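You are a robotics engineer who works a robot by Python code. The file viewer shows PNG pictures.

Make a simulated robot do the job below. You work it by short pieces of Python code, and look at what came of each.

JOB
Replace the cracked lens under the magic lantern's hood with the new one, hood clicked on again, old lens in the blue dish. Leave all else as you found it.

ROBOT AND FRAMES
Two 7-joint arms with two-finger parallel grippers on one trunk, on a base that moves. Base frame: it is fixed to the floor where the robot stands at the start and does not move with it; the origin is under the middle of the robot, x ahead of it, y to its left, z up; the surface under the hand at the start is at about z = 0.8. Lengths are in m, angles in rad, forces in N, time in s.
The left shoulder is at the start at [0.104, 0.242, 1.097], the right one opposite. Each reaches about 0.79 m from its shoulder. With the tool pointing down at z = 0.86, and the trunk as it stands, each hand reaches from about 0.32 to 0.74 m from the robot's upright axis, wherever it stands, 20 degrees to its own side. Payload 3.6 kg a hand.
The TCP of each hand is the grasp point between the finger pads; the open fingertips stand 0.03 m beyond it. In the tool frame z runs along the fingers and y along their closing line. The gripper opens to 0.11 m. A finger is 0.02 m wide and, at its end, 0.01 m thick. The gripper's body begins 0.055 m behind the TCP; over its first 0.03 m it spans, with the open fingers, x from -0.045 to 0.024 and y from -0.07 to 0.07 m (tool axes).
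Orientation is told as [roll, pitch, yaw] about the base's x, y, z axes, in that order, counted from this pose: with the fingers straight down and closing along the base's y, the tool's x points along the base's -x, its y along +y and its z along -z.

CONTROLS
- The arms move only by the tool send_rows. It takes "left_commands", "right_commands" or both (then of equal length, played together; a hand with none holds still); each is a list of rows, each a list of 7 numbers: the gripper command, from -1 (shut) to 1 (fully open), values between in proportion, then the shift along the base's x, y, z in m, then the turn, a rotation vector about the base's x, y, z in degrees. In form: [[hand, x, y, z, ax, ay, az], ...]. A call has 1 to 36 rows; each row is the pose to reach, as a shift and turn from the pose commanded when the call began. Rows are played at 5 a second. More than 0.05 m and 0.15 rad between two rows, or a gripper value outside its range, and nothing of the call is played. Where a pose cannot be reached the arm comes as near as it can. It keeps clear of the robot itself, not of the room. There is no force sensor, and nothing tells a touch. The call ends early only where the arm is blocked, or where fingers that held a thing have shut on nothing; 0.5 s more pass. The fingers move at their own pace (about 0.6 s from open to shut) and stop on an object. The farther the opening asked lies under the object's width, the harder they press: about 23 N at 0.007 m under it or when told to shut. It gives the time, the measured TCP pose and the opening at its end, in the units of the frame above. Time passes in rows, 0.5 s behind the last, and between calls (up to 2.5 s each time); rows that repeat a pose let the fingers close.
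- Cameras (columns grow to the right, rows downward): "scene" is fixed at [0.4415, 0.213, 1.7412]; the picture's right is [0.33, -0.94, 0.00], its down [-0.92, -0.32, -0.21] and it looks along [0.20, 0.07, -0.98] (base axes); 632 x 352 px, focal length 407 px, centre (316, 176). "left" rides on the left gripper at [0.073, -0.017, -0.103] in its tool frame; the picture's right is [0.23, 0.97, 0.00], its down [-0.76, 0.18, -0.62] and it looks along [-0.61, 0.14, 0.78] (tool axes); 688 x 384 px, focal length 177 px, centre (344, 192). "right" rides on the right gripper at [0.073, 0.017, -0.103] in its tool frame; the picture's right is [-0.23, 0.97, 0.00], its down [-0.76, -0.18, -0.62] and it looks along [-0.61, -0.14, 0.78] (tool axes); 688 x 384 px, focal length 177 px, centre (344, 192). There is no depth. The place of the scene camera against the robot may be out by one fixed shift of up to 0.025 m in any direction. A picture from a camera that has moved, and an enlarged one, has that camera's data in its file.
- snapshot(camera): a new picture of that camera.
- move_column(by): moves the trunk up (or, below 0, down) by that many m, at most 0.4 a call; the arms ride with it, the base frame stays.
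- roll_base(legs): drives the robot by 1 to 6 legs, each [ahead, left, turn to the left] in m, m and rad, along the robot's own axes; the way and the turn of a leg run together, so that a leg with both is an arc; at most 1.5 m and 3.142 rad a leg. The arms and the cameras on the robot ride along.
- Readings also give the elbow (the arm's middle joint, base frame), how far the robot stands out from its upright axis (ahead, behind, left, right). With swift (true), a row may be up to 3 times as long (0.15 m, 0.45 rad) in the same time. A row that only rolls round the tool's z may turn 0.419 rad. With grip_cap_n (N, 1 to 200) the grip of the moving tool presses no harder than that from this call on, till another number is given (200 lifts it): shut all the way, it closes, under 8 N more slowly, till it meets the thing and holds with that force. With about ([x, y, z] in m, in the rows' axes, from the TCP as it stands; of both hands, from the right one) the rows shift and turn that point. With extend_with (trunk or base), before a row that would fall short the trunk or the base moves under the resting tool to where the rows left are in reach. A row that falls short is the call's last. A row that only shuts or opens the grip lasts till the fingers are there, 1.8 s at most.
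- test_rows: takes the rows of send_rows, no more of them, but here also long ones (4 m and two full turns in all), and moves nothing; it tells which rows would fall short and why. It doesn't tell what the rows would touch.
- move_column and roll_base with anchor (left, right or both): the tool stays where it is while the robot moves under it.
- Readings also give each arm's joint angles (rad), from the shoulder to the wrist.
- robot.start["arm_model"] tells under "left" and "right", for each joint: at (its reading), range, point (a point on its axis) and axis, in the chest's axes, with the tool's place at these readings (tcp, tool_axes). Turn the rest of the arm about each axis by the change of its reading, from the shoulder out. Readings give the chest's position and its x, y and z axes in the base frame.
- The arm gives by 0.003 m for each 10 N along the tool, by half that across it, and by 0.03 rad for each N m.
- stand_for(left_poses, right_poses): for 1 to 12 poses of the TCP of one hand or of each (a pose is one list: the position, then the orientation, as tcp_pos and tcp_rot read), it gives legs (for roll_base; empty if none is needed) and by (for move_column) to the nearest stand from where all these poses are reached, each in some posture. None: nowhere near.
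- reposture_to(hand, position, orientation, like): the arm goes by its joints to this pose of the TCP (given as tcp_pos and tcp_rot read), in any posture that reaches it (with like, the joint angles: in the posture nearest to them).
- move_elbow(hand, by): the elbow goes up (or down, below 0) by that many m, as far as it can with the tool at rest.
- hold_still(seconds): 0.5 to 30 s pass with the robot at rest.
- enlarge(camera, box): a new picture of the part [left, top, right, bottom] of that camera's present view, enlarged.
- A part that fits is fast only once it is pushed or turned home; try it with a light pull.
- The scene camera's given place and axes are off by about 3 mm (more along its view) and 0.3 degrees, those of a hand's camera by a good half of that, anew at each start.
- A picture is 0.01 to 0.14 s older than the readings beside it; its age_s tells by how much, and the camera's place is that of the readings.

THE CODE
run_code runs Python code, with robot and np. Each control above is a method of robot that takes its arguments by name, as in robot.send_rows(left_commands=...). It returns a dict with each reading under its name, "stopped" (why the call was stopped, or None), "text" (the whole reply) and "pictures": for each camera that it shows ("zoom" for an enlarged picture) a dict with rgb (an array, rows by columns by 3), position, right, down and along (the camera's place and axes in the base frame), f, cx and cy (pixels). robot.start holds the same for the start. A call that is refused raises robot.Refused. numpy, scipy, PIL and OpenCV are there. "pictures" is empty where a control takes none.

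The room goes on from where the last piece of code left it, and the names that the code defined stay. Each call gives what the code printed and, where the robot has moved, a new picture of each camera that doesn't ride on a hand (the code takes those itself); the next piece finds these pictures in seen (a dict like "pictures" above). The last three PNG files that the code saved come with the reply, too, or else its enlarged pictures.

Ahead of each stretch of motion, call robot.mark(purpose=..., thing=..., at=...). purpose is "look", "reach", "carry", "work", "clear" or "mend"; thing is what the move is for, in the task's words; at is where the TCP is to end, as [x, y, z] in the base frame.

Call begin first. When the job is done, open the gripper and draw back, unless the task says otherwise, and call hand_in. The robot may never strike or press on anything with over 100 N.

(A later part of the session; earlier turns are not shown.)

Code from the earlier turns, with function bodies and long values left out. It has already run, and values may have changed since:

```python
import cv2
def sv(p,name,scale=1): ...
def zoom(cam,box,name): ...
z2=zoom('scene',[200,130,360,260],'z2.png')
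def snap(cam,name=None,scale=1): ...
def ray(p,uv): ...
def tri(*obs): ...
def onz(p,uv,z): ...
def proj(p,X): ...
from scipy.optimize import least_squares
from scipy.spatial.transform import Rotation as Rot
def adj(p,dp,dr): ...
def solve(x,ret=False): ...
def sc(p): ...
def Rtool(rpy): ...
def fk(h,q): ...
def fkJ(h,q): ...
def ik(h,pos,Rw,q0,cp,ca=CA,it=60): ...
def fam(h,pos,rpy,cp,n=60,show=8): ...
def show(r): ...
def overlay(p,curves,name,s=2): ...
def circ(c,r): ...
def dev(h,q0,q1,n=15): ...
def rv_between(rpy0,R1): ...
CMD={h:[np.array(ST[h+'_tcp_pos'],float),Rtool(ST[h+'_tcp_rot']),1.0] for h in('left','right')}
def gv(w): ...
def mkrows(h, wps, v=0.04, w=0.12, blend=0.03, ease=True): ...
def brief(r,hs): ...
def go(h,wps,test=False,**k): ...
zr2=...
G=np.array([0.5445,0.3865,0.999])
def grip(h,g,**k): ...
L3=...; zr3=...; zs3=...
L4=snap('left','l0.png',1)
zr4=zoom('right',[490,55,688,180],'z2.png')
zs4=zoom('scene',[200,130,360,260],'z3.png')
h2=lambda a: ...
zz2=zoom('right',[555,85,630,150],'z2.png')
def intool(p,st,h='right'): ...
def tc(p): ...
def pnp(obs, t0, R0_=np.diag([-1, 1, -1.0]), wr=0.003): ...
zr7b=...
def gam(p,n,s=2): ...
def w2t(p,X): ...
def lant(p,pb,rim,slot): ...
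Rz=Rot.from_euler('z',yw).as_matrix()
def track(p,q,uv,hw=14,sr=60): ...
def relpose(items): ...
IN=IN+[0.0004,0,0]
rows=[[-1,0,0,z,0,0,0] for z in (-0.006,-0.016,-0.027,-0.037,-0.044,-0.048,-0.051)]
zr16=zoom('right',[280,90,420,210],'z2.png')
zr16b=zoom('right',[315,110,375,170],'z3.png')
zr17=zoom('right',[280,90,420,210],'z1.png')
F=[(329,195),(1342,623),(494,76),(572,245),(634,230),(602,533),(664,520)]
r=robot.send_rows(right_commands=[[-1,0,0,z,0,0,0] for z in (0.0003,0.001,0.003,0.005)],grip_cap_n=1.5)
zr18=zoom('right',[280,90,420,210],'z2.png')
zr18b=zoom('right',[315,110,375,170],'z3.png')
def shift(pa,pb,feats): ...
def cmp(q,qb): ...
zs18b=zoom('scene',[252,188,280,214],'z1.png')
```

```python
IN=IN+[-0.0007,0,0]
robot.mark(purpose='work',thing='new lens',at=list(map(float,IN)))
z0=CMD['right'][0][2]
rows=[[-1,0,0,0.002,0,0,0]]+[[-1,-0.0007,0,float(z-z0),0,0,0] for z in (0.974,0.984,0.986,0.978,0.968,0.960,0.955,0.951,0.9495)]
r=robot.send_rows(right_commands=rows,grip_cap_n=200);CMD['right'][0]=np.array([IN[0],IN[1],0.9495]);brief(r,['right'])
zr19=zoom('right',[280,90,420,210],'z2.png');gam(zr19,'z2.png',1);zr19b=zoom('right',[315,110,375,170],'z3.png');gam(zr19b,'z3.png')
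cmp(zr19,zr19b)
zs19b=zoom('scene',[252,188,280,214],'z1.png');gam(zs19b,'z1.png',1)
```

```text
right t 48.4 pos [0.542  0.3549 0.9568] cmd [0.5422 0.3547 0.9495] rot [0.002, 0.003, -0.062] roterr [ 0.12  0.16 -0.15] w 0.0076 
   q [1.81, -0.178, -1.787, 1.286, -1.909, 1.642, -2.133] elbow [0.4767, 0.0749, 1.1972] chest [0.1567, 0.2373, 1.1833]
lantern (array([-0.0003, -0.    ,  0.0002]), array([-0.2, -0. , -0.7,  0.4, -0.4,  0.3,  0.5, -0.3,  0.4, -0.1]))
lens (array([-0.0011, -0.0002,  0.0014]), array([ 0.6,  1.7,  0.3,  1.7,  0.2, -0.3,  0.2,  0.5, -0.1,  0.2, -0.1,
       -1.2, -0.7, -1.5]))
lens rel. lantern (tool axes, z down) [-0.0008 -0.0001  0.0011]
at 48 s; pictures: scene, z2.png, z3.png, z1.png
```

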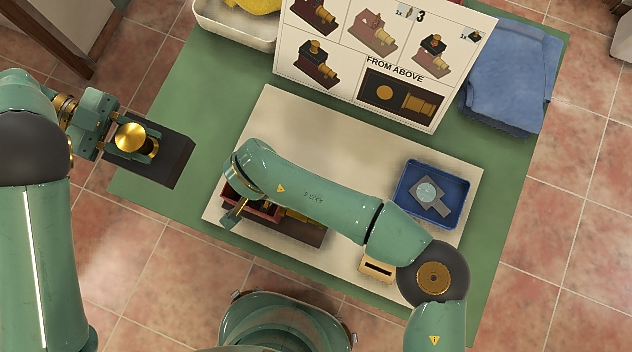

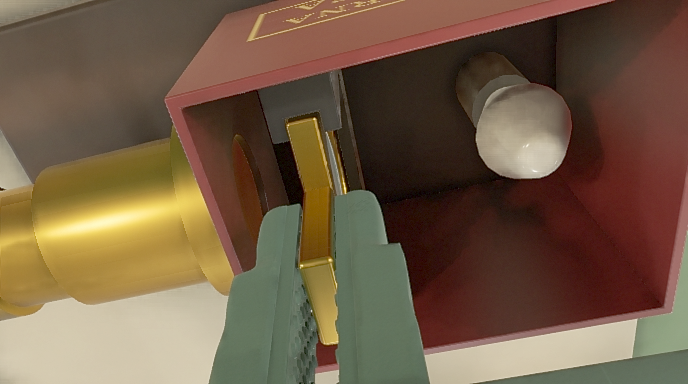

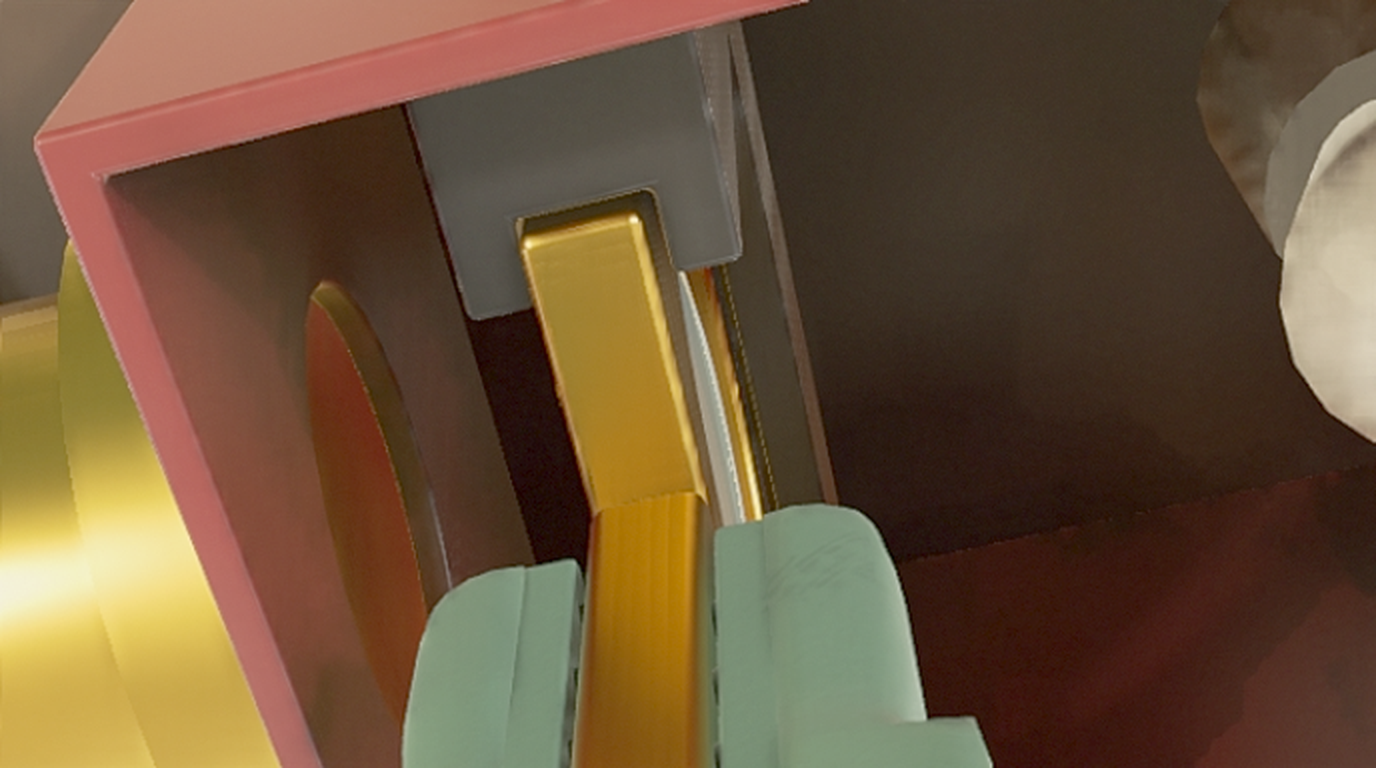

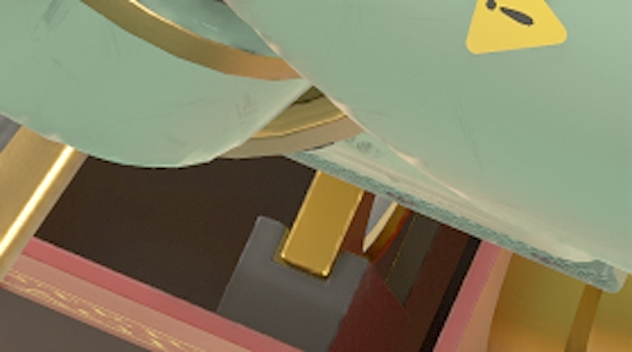

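```python
HOME=np.array([0.4525,0.0165,1.0992])
robot.mark(purpose='clear',thing='new lens',at=list(map(float,HOME)))
P=CMD['right'][0].copy()
pre=[[-1,0,0,0.005,0,0,0],[gv(0.02),0,0,0.005,0,0,0]]
r=robot.send_rows(right_commands=pre);CMD['right'][0]=P+[0,0,0.005];CMD['right'][2]=gv(0.02);brief(r,['right'])
if r['right_gripper_width']>0.015:
    r=go('right',[(np.array([P[0],P[1],1.025]),None,None),(HOME,Rtool([0,0.002,-0.002]),1.0)],v=0.035,blend=0.02)
    zr20=zoom('right',[490,55,688,180],'z3.png')
    zz3=zoom('scene',[255,170,295,215],'z1.png');gam(zz3,'z1.png')
    zz4=zoom('right',[555,85,630,150],'z2.png');gam(zz4,'z2.png');print(zz4['position'],zz2['position'])
```

```text
right t 49.0 pos [0.5409 0.354  0.9531] cmd [0.5422 0.3547 0.9545] rot [0.002, 0.002, -0.062] roterr [ 0.12  0.11 -0.15] w 0.0192 
   q [1.808, -0.175, -1.789, 1.3, -1.915, 1.637, -2.119] elbow [0.4773, 0.0746, 1.1983] chest [0.1565, 0.2368, 1.1809]
right t 52.3 pos [0.451  0.014  1.0995] cmd [0.4525 0.0165 1.0992] rot [0.0, -0.001, -0.001] roterr [-0.   -0.17  0.06] w 0.1099 
   q [2.258, 1.007, -1.728, 2.309, -1.803, 1.955, -2.491] elbow [0.344, -0.2533, 1.2687] chest [0.157, 0.2367, 1.1797]
[0.3773 0.031  1.2027] [0.3776 0.0318 1.2003]
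at 52 s; pictures: scene, z3.png, z1.png, z2.png
```

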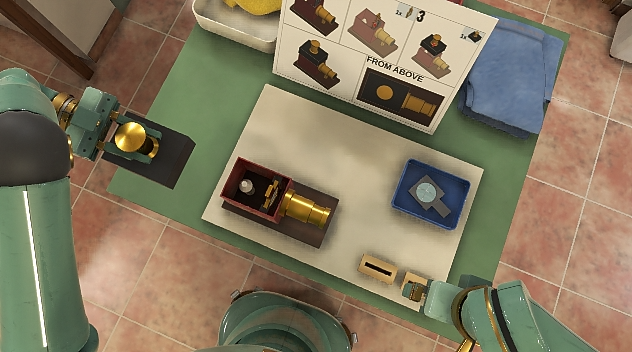

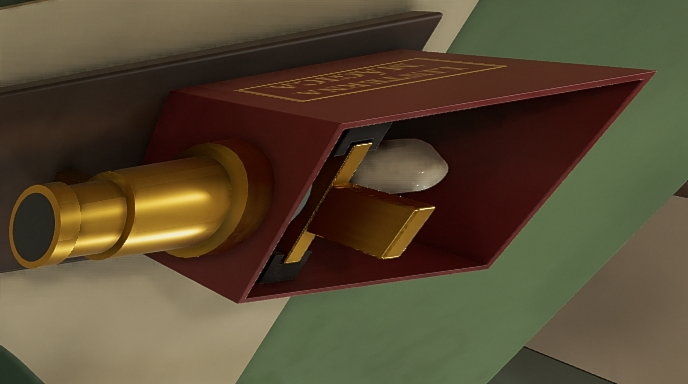

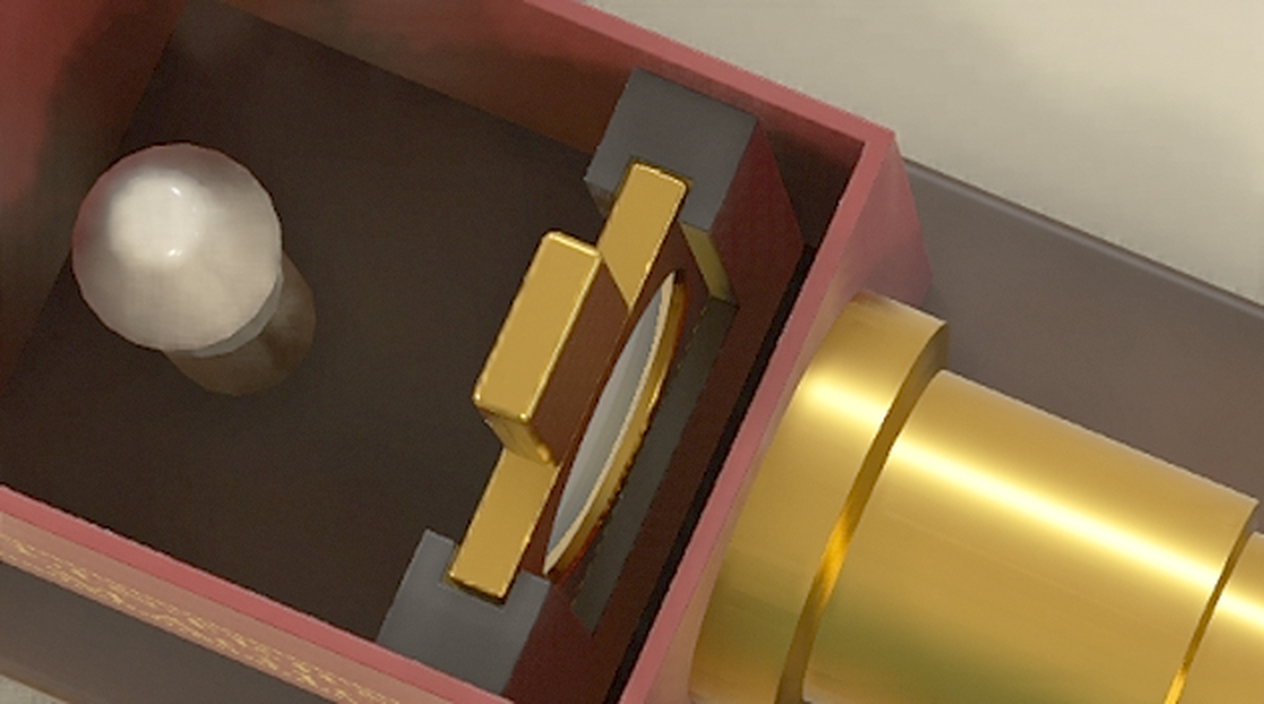

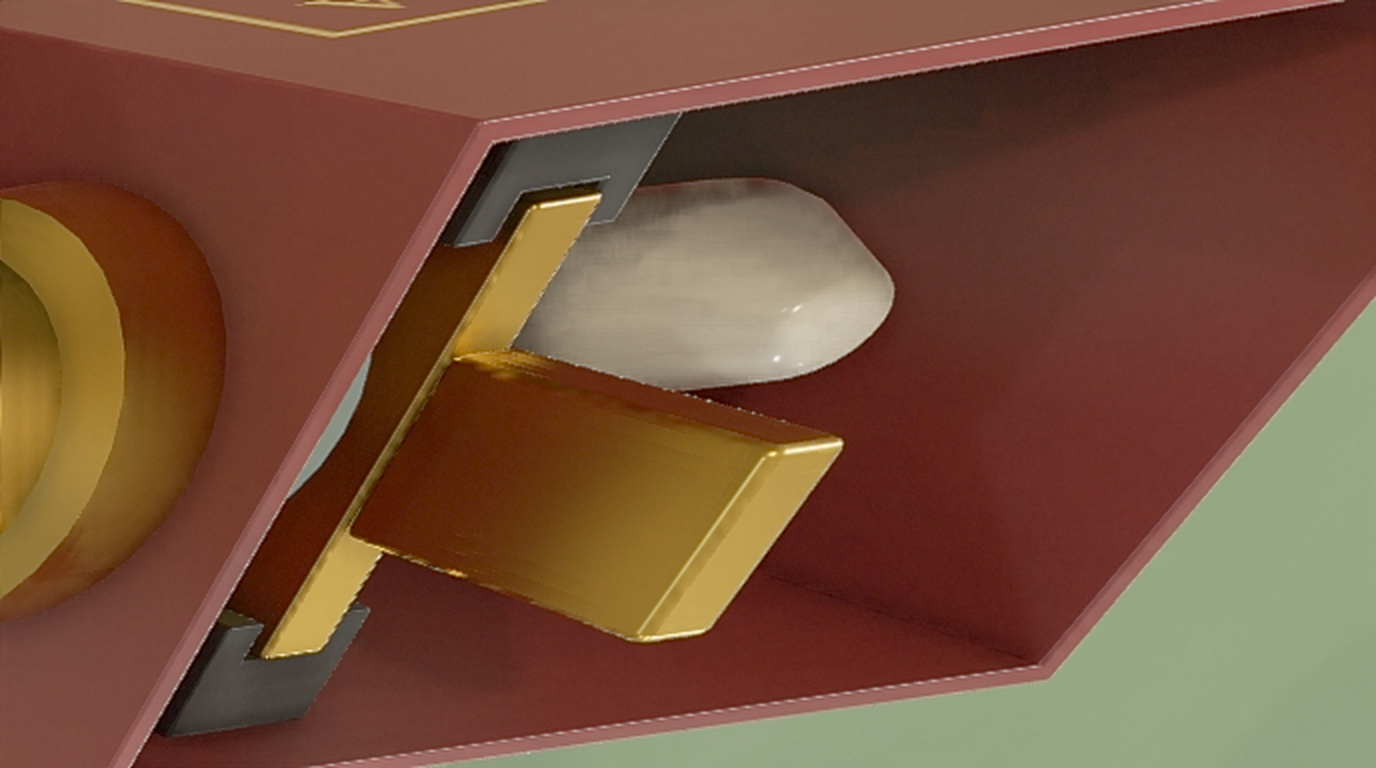

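```python
robot.mark(purpose='carry',thing="magic lantern's hood",at=list(map(float,G)))
r=go('left',[(G+[0,0,0.068],None,None),(G+[0,0,0.02],None,None)],v=0.028,blend=0.015)
L21=snap('left','l0.png',1);zr21=zoom('right',[490,55,688,180],'z2.png');gam(zr21,'z2.png');zs21=zoom('scene',[200,130,360,260],'z3.png');gam(zs21,'z3.png')
print(L21['position'],L4['position'],L3['position'])
```

```text
left t 54.7 pos [0.5425 0.3863 1.0183] cmd [0.5445 0.3865 1.019 ] rot [-0.001, -1.257, -1.552] roterr [-0.02  0.02  0.02] w 0.0353 
   q [2.215, -0.309, 2.566, 1.948, -0.579, -2.436, -1.988] elbow [0.4561, 0.3954, 1.2961] chest [0.1568, 0.2363, 1.1797]
[0.5246 0.5056 0.982 ] [0.5255 0.5069 0.9827] [0.5265 0.5055 0.9622]
at 55 s; pictures: scene, l0.png, z2.png, z3.png
```

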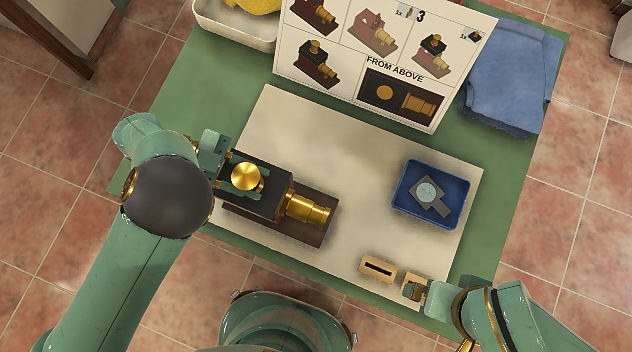

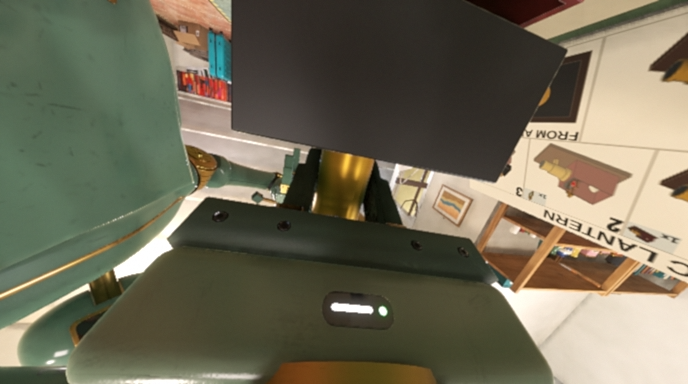

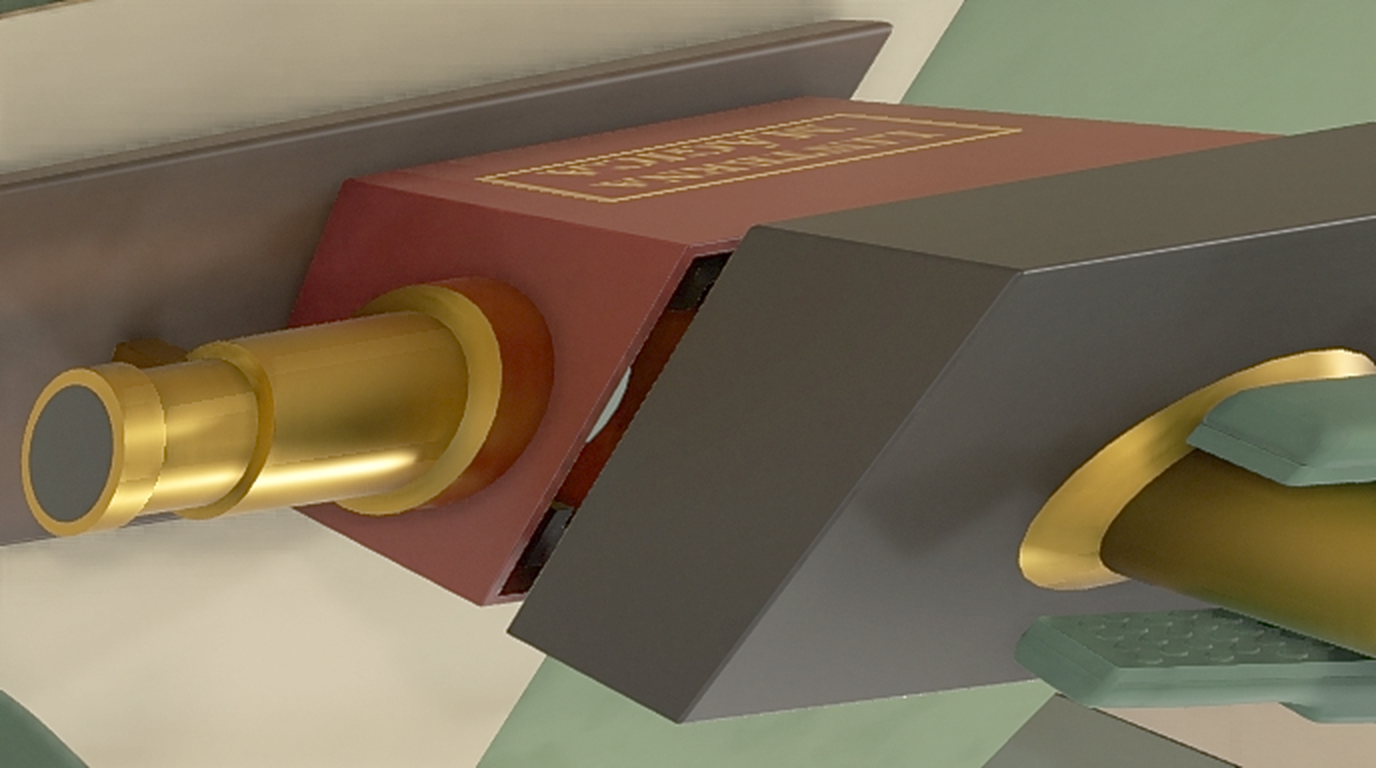

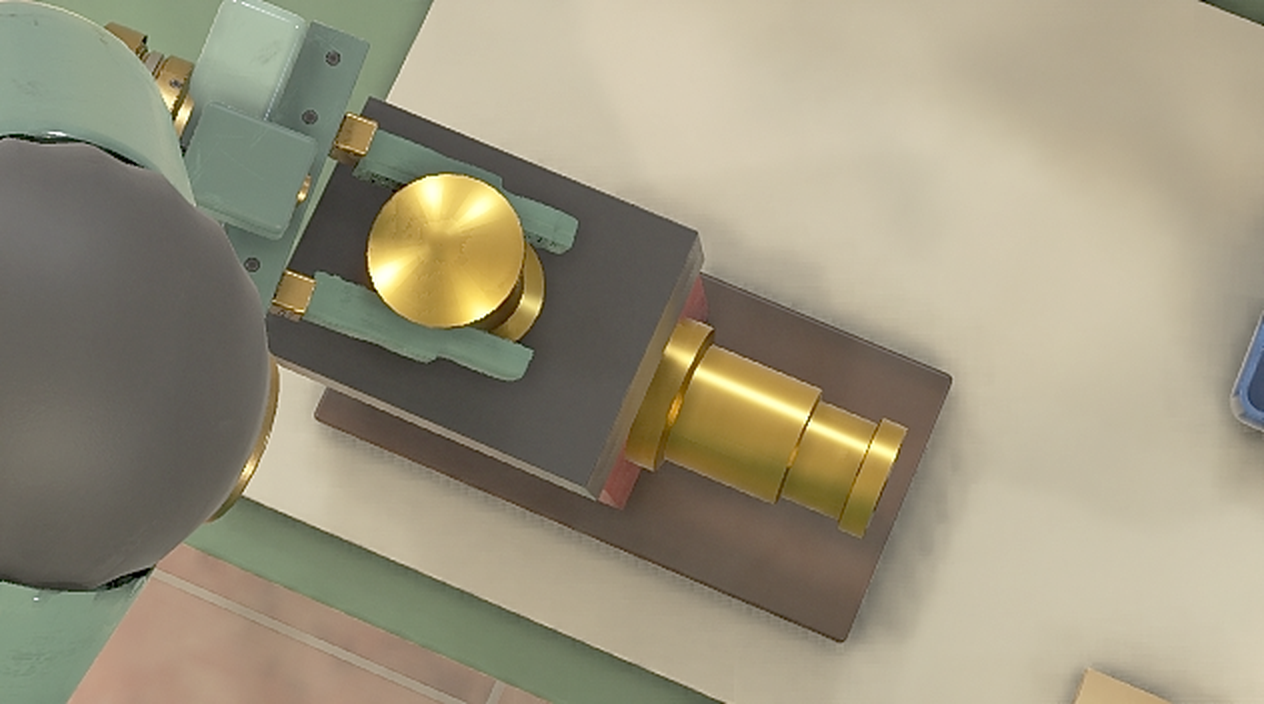

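```python
from scipy.ndimage import map_coordinates
def edgepts(p,A,B,t0=0.08,t1=0.92,n=25,sr=4.0):
    im=cv2.GaussianBlur((p['rgb']/255.)**0.5,(0,0),0.8);a,b=proj(p,A),proj(p,B);d=(b-a)/np.linalg.norm(b-a);nr=np.array([-d[1],d[0]]);out=[];s=np.arange(-sr,sr+.01,0.1)
    for t in np.linspace(t0,t1,n):
        c=a+(b-a)*t
        if not(6<c[0]<im.shape[1]-6 and 6<c[1]<im.shape[0]-6):continue
        def smp(o):return np.array([np.mean([map_coordinates(im[:,:,k],[c[1]+(s+o)*nr[1]+j*d[1]-.5,c[0]+(s+o)*nr[0]+j*d[0]-.5],order=1) for j in(-2,-1,0,1,2)],0) for k in range(3)])
        g=np.linalg.norm(smp(0.6)-smp(-0.6),axis=0);out.append(c+nr*s[g.argmax()])
    return np.array(out)
HC=np.array([0.544,0.3860,0.9215]);a_,b_,h_=0.048,0.063,0.045
def hp(X,x):return HC+x[:3]+Rot.from_rotvec(x[3:6]).as_matrix()@Rz@np.array(X)
ES=[((a_,b_,h_),(a_,-b_,h_),.12,.95),((-a_,b_,h_),(-a_,-b_,h_),.1,.95),((a_,-b_,h_),(-a_,-b_,h_),.05,.95),((a_,b_,h_),(-a_,b_,h_),.01,.05),((a_,-b_,0),(-a_,-b_,0),.05,.95)]
ER=[((a_,-b_,0),(-a_,-b_,0),.05,.95),((-a_,-b_,0),(-a_,b_,0),.05,.8),((a_,-b_,0),(a_,-b_,h_),.1,.9),((-a_,-b_,h_),(-a_,b_,h_),.05,.5),((a_,-b_,h_),(a_,b_,h_),.05,.3),((a_,-b_,h_),(-a_,-b_,h_),.05,.95)]
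def camfix(ref,p):
    ob=[(onz(ref,u,z),track(ref,p,u,8,25)[0]) for u,z in (((444,17),.827),((174,94),.83),((240,93),.85),((305,103),.89),((510,68),.89),((30,190),.89),((30,268),.89),((425,53),.83))]
    f=lambda x:np.r_[np.concatenate([proj(adj(ref,x[:3],x[3:]),X)-v for X,v in ob])/0.2,(x[:3]-(p['position']-ref['position']))/0.001]
    s=least_squares(f,np.zeros(6),loss='soft_l1');q=adj(ref,s.x[:3],s.x[3:]);q['rgb']=p['rgb'];return q
def hoodpose(ps,pr,x0):
    x=np.array(x0,float)
    for sr in(4.5,2.5):
        ob=[(p,A,B,edgepts(p,hp(A,x),hp(B,x),t0,t1,n=14,sr=sr*(1 if p is ps else 1.5))) for p,Es in((ps,ES),(pr,ER)) for A,B,t0,t1 in Es]
        def f(x,sep=False):
            res=[]
            for p,A,B,U in ob:
                a,b=proj(p,hp(A,x)),proj(p,hp(B,x));d=(b-a)/np.linalg.norm(b-a);res.append((U-a)@np.array([-d[1],d[0]]))
            return [round(float(np.median(r_)),1) for r_ in res] if sep else np.r_[np.concatenate(res),x[3:5]/0.003]
        x=least_squares(f,x,loss='soft_l1',f_scale=0.7).x
    print(np.round(x[:3]*1000,2),np.round(np.degrees(x[3:]),2),f(x,True));return x
X0=hoodpose(sc(z2),zr2,np.zeros(6))
X3=hoodpose(sc(zs3),camfix(zr2,zr3),X0)
X4=hoodpose(sc(zs4),camfix(zr2,zr4),X0+[0,0.001,0.02,0,0,0])
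X21=hoodpose(sc(zs21),camfix(zr2,zr21),X0+[-0.002,0,0.02,0,0,0])
```

```text
[ 0.33  0.02 -0.04] [ 0.21 -0.05  0.2 ] [0.1, 0.7, 0.1, 0.2, -0.0, -0.2, 0.2, 0.2, 0.2, -0.3, 0.1]
[-0.42 -0.11  0.25] [0.27 0.25 0.33] [0.4, 0.9, 0.1, 0.1, -0.1, -0.3, 0.2, 0.1, 1.3, -0.4, 0.3]
[-1.45  1.02 20.26] [0.12 0.02 0.24] [0.1, 0.7, 0.2, 0.3, -0.4, -0.3, 0.4, -0.1, 1.8, -0.2, -0.2]
[-2.86 -0.55 20.33] [0.06 0.   0.15] [0.2, 0.8, 0.1, 0.2, 0.0, -0.4, 0.2, 0.1, 1.9, -0.3, 0.5]
at 55 s; pictures: none, as the robot has not moved
```

```python
GH=G+[0.0032,0.0006,0]
r=go('left',[(GH+[0,0,0.011],None,None)],v=0.006)
def hoodlook(x0):
    a=zoom('right',[490,55,688,180],'z2.png');gam(a,'z2.png');b=zoom('scene',[200,130,360,260],'z3.png');gam(b,'z3.png',1)
    x=hoodpose(sc(b),camfix(zr2,a),x0);print('rel. first seat mm',np.round((x-X0)[:3]*1000,2),'deg',np.round(np.degrees((x-X0)[3:]),2));return x,a,b
X22,zr22,zs22=hoodlook(X0+[0,0,0.011,0,0,0])
```

```text
left t 56.1 pos [0.5474 0.387  1.0107] cmd [0.5477 0.3871 1.01  ] rot [-0.004, -1.257, -1.55] roterr [-0.02  0.07 -0.03] w 0.0353 
   q [2.187, -0.302, 2.564, 1.92, -0.576, -2.429, -1.991] elbow [0.4577, 0.3991, 1.2899] chest [0.1569, 0.2363, 1.1797]
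[ 1.34  0.54 11.87] [0.16 0.04 0.15] [0.3, 0.9, 0.1, 0.2, -0.0, -0.4, 0.3, -0.2, 1.7, -0.2, -0.2]
rel. first seat mm [ 1.01  0.51 11.91] deg [-0.05  0.08 -0.05]
at 56 s; pictures: scene, z2.png, z3.png
```

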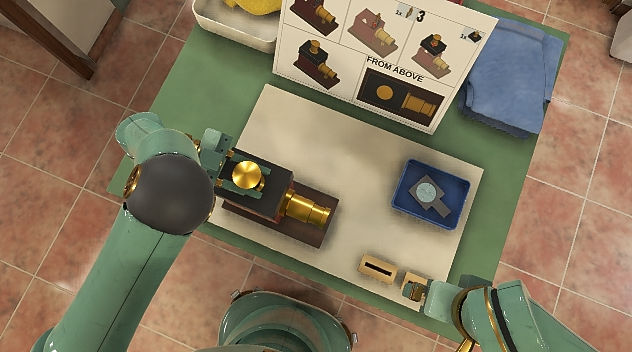

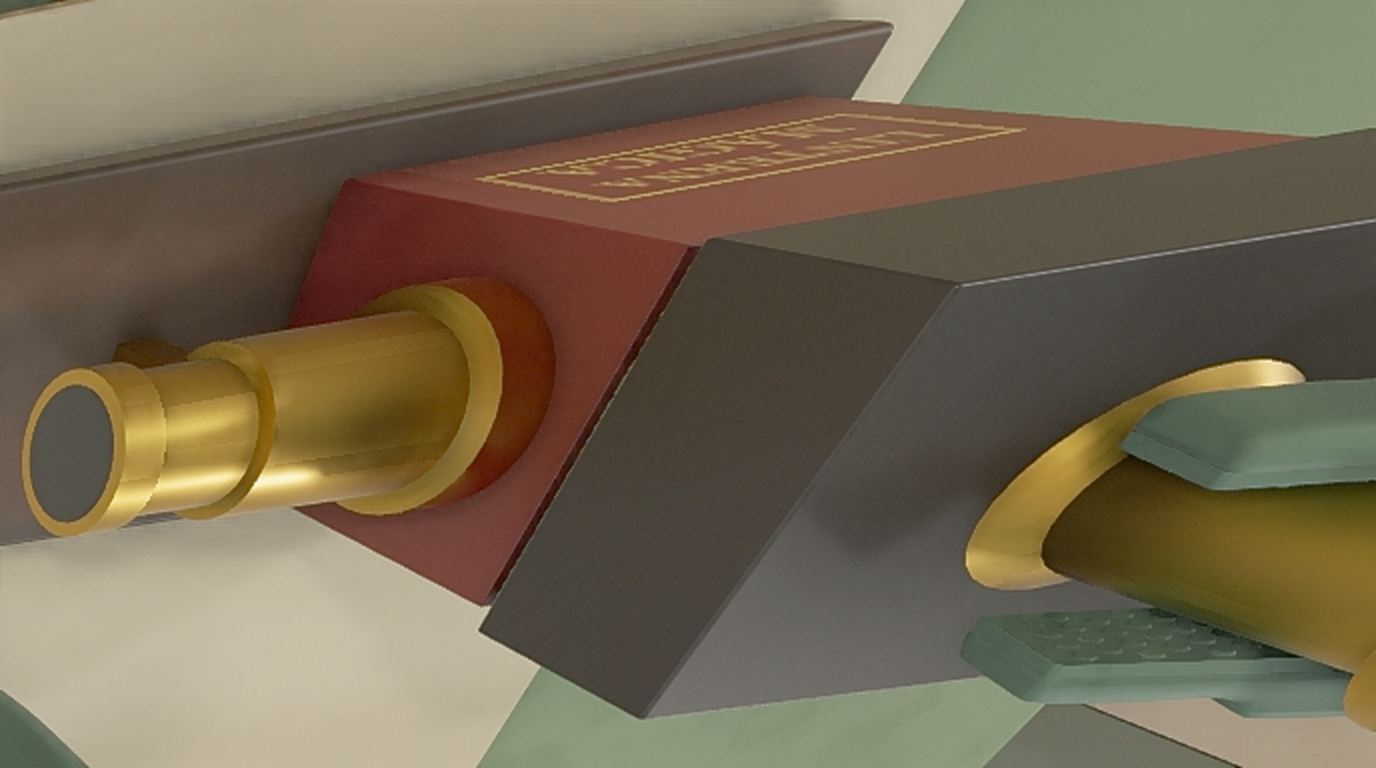

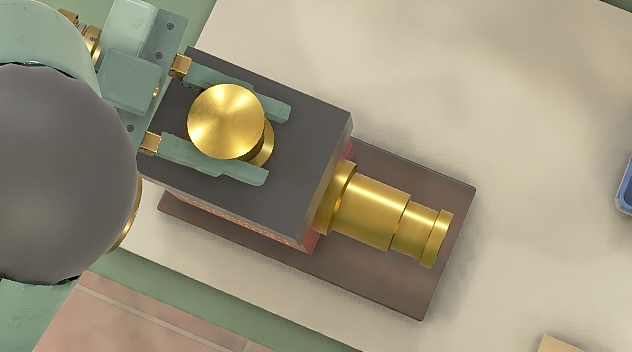

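```python
GH=GH+[-0.0008,-0.0004,0]
rows=[[-1,-0.0008,-0.0004,z,0,0,0] for z in (-0.002,-0.005,-0.008,-0.011)]
r=robot.send_rows(left_commands=rows);CMD['left'][0]=GH.copy();brief(r,['left'])
dz=r['left_tcp_pos'][2]-0.999
X23,zr23,zs23=hoodlook(X0+[0,0,dz,0,0,0])
```

```text
left t 57.4 pos [0.5462 0.3865 1.001 ] cmd [0.5469 0.3867 0.999 ] rot [-0.004, -1.257, -1.55] roterr [-0.02  0.07 -0.03] w 0.0353 
   q [2.157, -0.3, 2.564, 1.909, -0.565, -2.424, -2.011] elbow [0.4629, 0.4017, 1.2846] chest [0.1568, 0.2363, 1.1797]
[0.25 0.16 1.84] [0.37 0.24 0.2 ] [0.4, 0.9, 0.3, 0.1, -0.1, 0.2, 0.1, 0.0, 1.3, -0.3, -0.6]
rel. first seat mm [-0.08  0.14  1.88] deg [0.16 0.29 0.01]
at 57 s; pictures: scene, z2.png, z3.png
```

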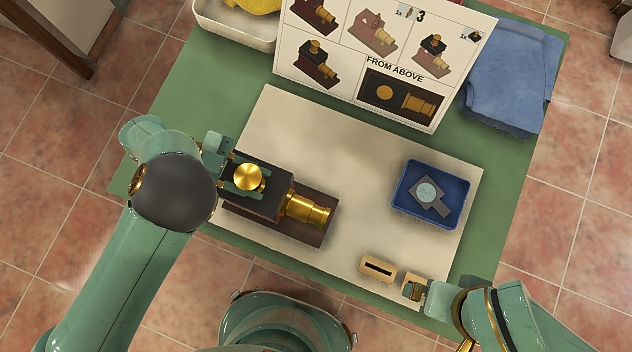

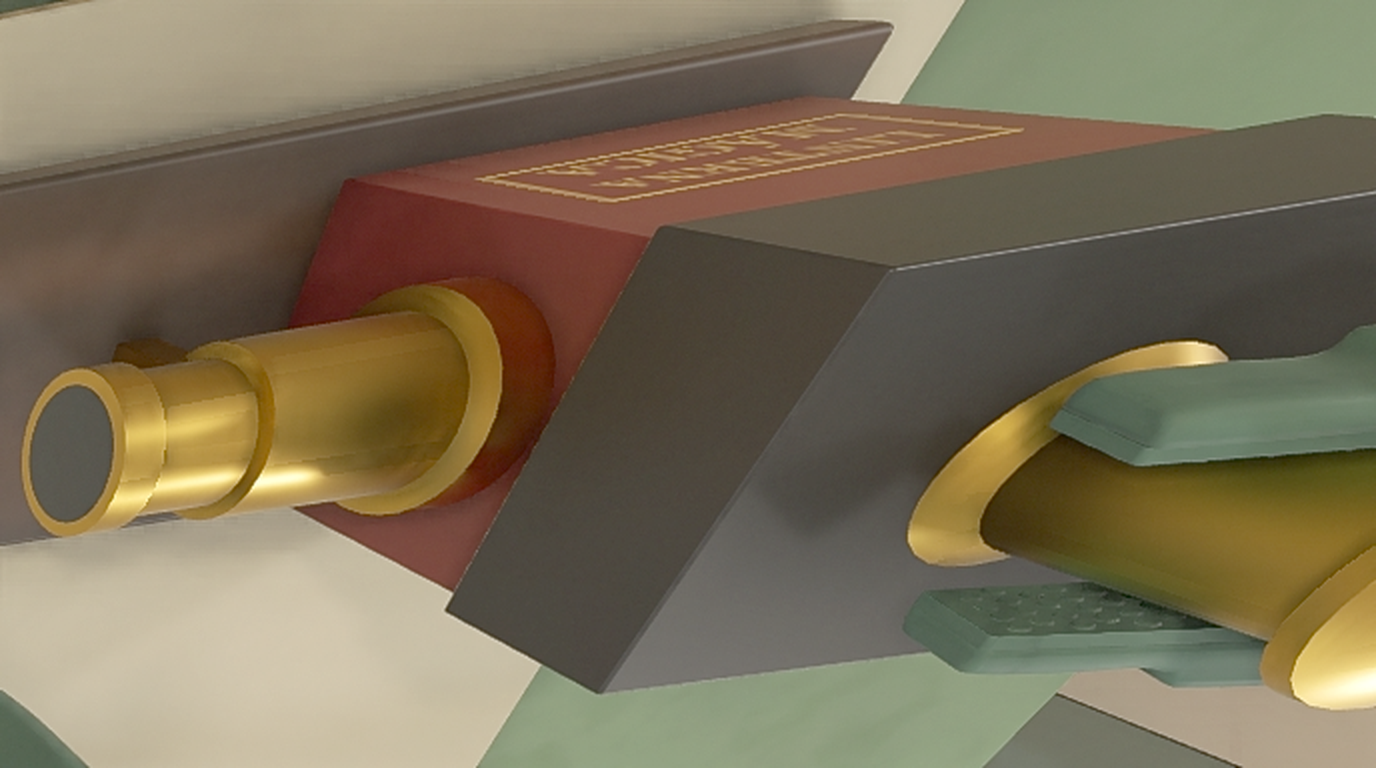

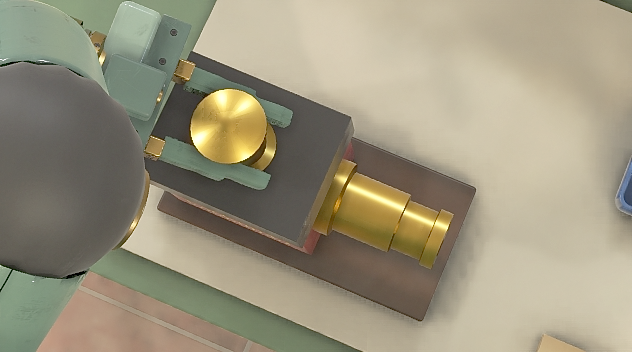

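```python
robot.mark(purpose='work',thing="magic lantern's hood",at=list(map(float,GH+[0,0,-0.005])))
rows=[[-1,0,0,z,0,0,0] for z in (-0.002,-0.004,-0.005)]
r=robot.send_rows(left_commands=rows);CMD['left'][0]=GH+[0,0,-0.005];brief(r,['left'])
X24,zr24,zs24=hoodlook(X0+[0,0,0.0007,0,0,0]);L24=snap('left','l0.png')
```

```text
left t 58.2 pos [0.5464 0.3865 0.9985] cmd [0.5469 0.3867 0.994 ] rot [-0.002, -1.256, -1.55] roterr [0.04 0.04 0.08] w 0.0353 
   q [2.149, -0.298, 2.562, 1.904, -0.564, -2.424, -2.012] elbow [0.4627, 0.4017, 1.2786] chest [0.157, 0.2351, 1.1802]
[ 0.26 -0.   -0.13] [0.25 0.24 0.16] [0.4, 1.0, 0.1, 0.1, -0.0, -0.3, 0.2, 0.1, 1.5, -0.4, 0.1]
rel. first seat mm [-0.08 -0.03 -0.09] deg [ 0.03  0.29 -0.03]
at 58 s; pictures: scene, z2.png, z3.png, l0.png
```

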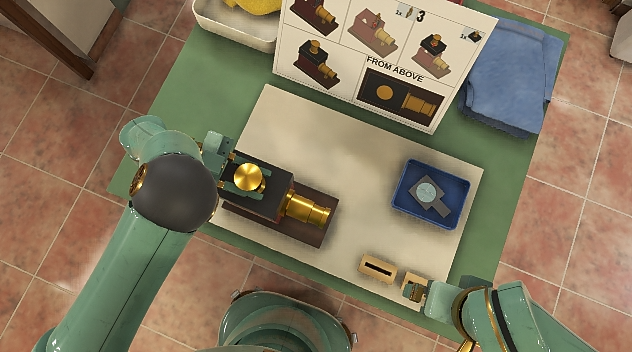

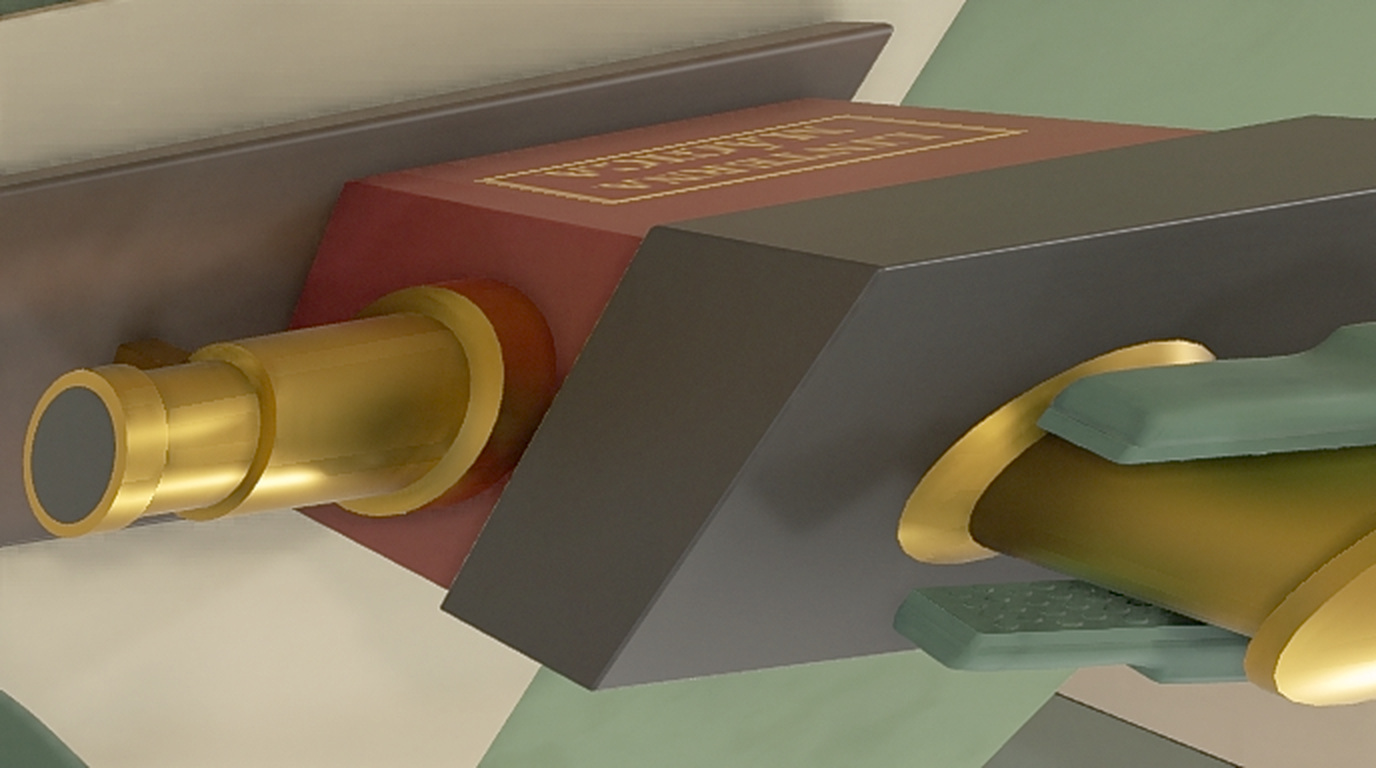

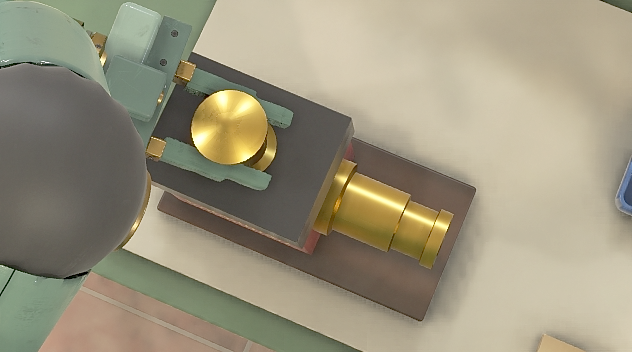

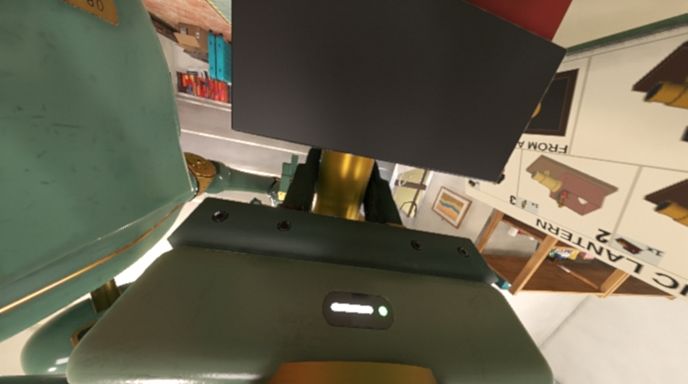

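```python
r=robot.send_rows(left_commands=[[-1,0,0,0.0035,0,0,0]]);CMD['left'][0]=GH+[0,0,-0.0015]
r=robot.send_rows(left_commands=[[-1,0,0,z,0,0,0] for z in (0.0002,0.0005,0.001,0.003,0.005)],grip_cap_n=2.0);CMD['left'][0]=GH+[0,0,0.0035];brief(r,['left'])
X25,zr25,zs25=hoodlook(X0+[0,0,0.001,0,0,0]);L25=snap('left','l0.png')
print([np.round(track(L24,L25,u,8,30)[0]-u,1) for u in ((232,129),(498,181),(565,49))])
```

```text
left t 60.2 pos [0.5458 0.3878 1.003 ] cmd [0.5469 0.3867 1.0025] rot [-0.007, -1.254, -1.546] roterr [0.15 0.13 0.04] w 0.0357 
   q [2.166, -0.302, 2.562, 1.916, -0.569, -2.426, -2.005] elbow [0.4601, 0.401, 1.2844] chest [0.1575, 0.2366, 1.1795]
[-0.23 -0.09  2.37] [0.24 0.49 0.12] [0.4, 1.1, 0.3, 0.1, 0.0, 0.0, 0.2, 0.1, 1.4, -0.4, -0.6]
rel. first seat mm [-0.56 -0.11  2.41] deg [ 0.03  0.53 -0.08]
[array([  1.4, -11.8]), array([ 0.8, -2.2]), array([10.7, -6.8])]
at 60 s; pictures: scene, z2.png, z3.png, l0.png
```

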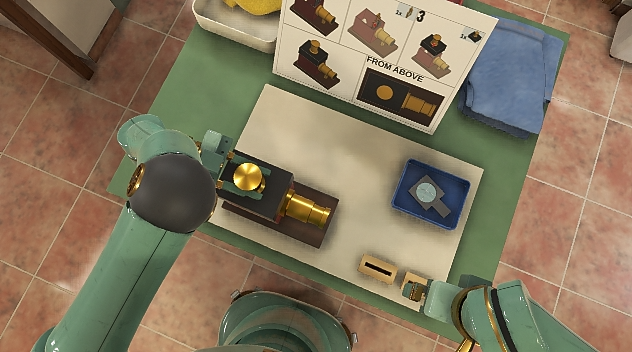

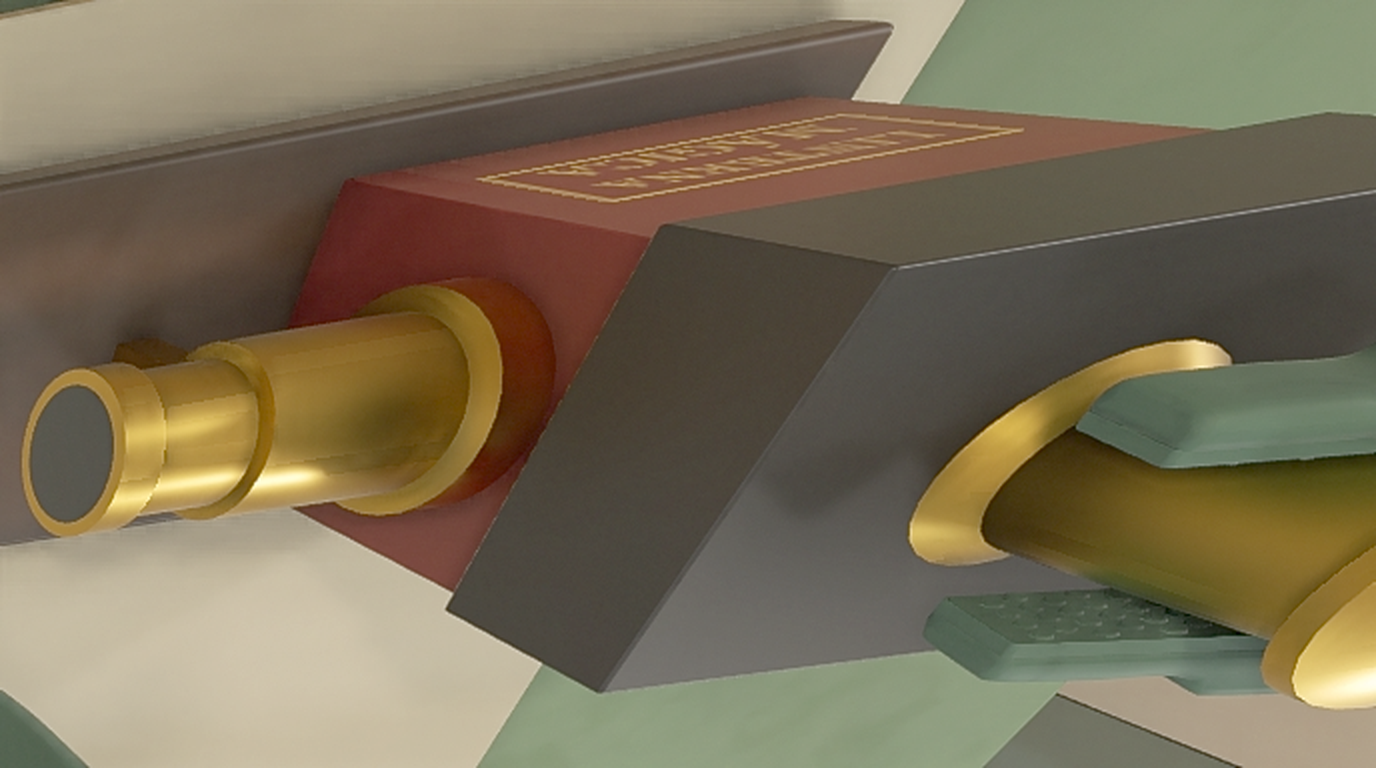

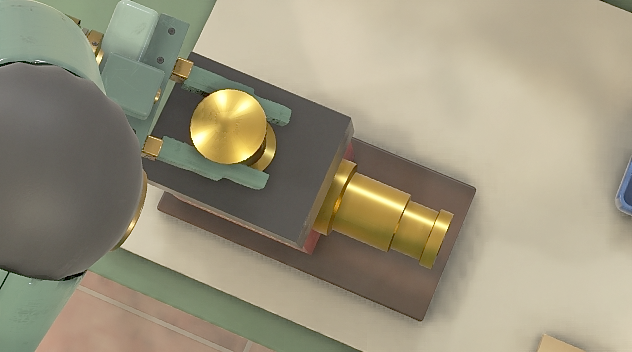

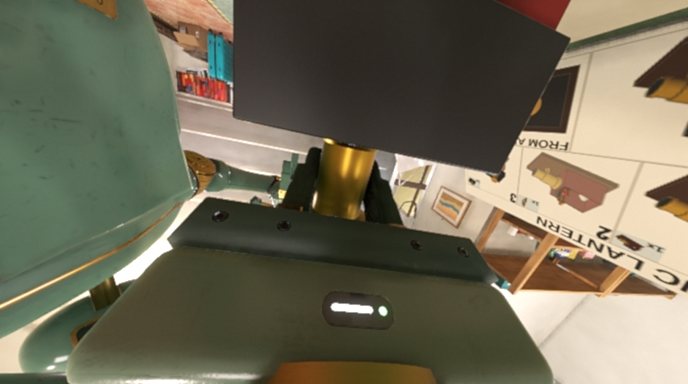

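```python
robot.mark(purpose='work',thing="magic lantern's hood",at=list(map(float,GH)))
rows=[[-1,0,0,z,0,0,0] for z in (0.0003,0.001,0.005,0.009)]
r=robot.send_rows(left_commands=rows,grip_cap_n=200);CMD['left'][0]=GH+[0,0,0.0125];brief(r,['left'])
X26,zr26,zs26=hoodlook(X0+[0,0,0.011,0,0,0]);L26=snap('left','l0.png')
print([np.round(track(L24,L26,u,8,30)[0]-u,1) for u in ((232,129),(565,49))])
```

```text
left t 61.4 pos [0.5476 0.3861 1.0123] cmd [0.5469 0.3867 1.0115] rot [-0.007, -1.254, -1.546] roterr [0.15 0.13 0.04] w 0.0353 
   q [2.192, -0.302, 2.562, 1.925, -0.576, -2.429, -1.99] elbow [0.4564, 0.4019, 1.2933] chest [0.1576, 0.2366, 1.1795]
[ 0.53  0.22 10.21] [0.1  0.24 0.18] [0.3, 0.9, 0.2, 0.1, -0.0, -0.8, 0.1, -0.1, 1.6, -0.2, -0.3]
rel. first seat mm [ 0.2   0.2  10.25] deg [-0.11  0.29 -0.02]
[array([  1.2, -11.8]), array([  3.2, -11.7])]
at 61 s; pictures: scene, z2.png, z3.png, l0.png
```

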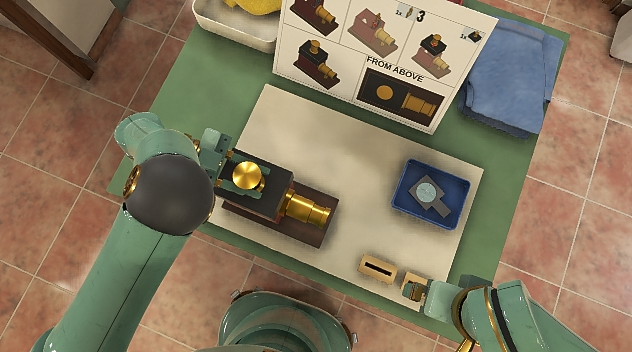

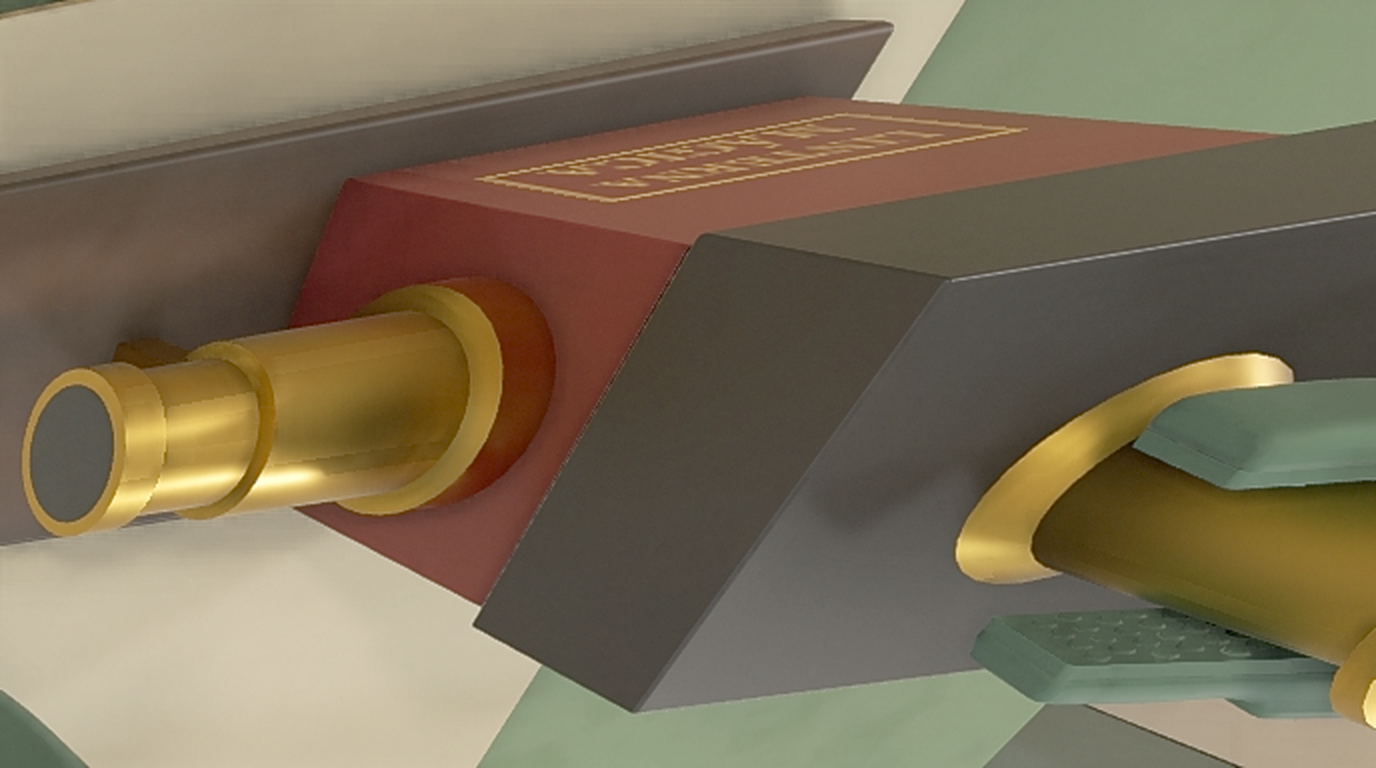

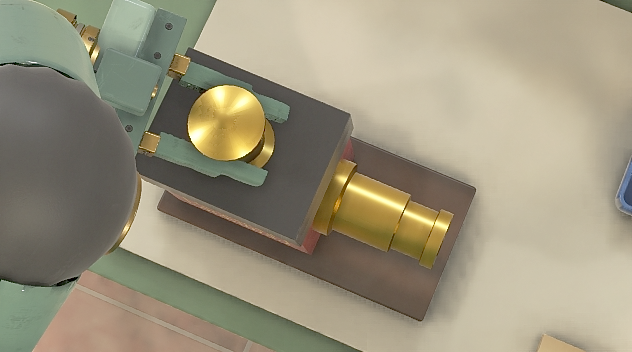

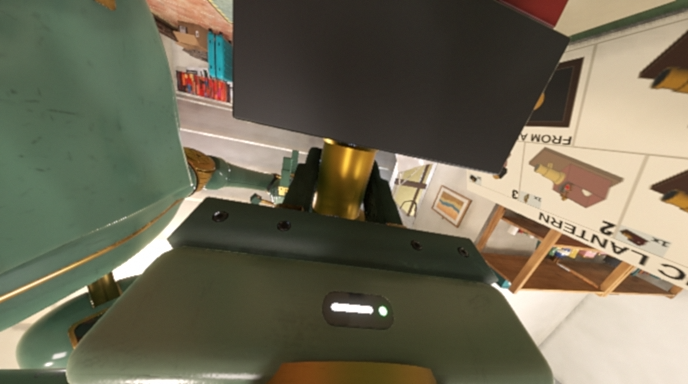

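```python
r=robot.send_rows(left_commands=[[-1,0,0,z,0,0,0] for z in (-0.002,-0.005,-0.007)])
r=robot.send_rows(left_commands=[[-1,0,0,z,0,0,0] for z in (-0.0003,-0.0008,-0.002,-0.004,-0.006)],grip_cap_n=1.2);CMD['left'][0]=GH+[0,0,-0.0005];brief(r,['left'])
X27,zr27,zs27=hoodlook(X0+[0,0,0.001,0,0,0]);L27=snap('left','l0.png')
print([np.round(track(L24,L27,u,8,30)[0]-u,1) for u in ((232,129),(565,49))])
```

```text
left t 63.8 pos [0.5456 0.3863 0.9994] cmd [0.5469 0.3867 0.9985] rot [0.0, -1.256, -1.557] roterr [ 0.04  0.   -0.21] w 0.036 
   q [2.154, -0.3, 2.562, 1.908, -0.567, -2.428, -2.011] elbow [0.4624, 0.4009, 1.2789] chest [0.1577, 0.2366, 1.1795]
[ 0.11  0.1  -0.11] [0.4  0.24 0.  ] [0.3, 0.9, 0.1, 0.0, -0.1, 0.1, 0.1, -0.0, 1.2, -0.4, -1.0]
rel. first seat mm [-0.22  0.07 -0.07] deg [ 0.19  0.29 -0.2 ]
[array([ 1.1, -4.4]), array([ 2.7, -2.1])]
at 64 s; pictures: scene, z2.png, z3.png, l0.png
```

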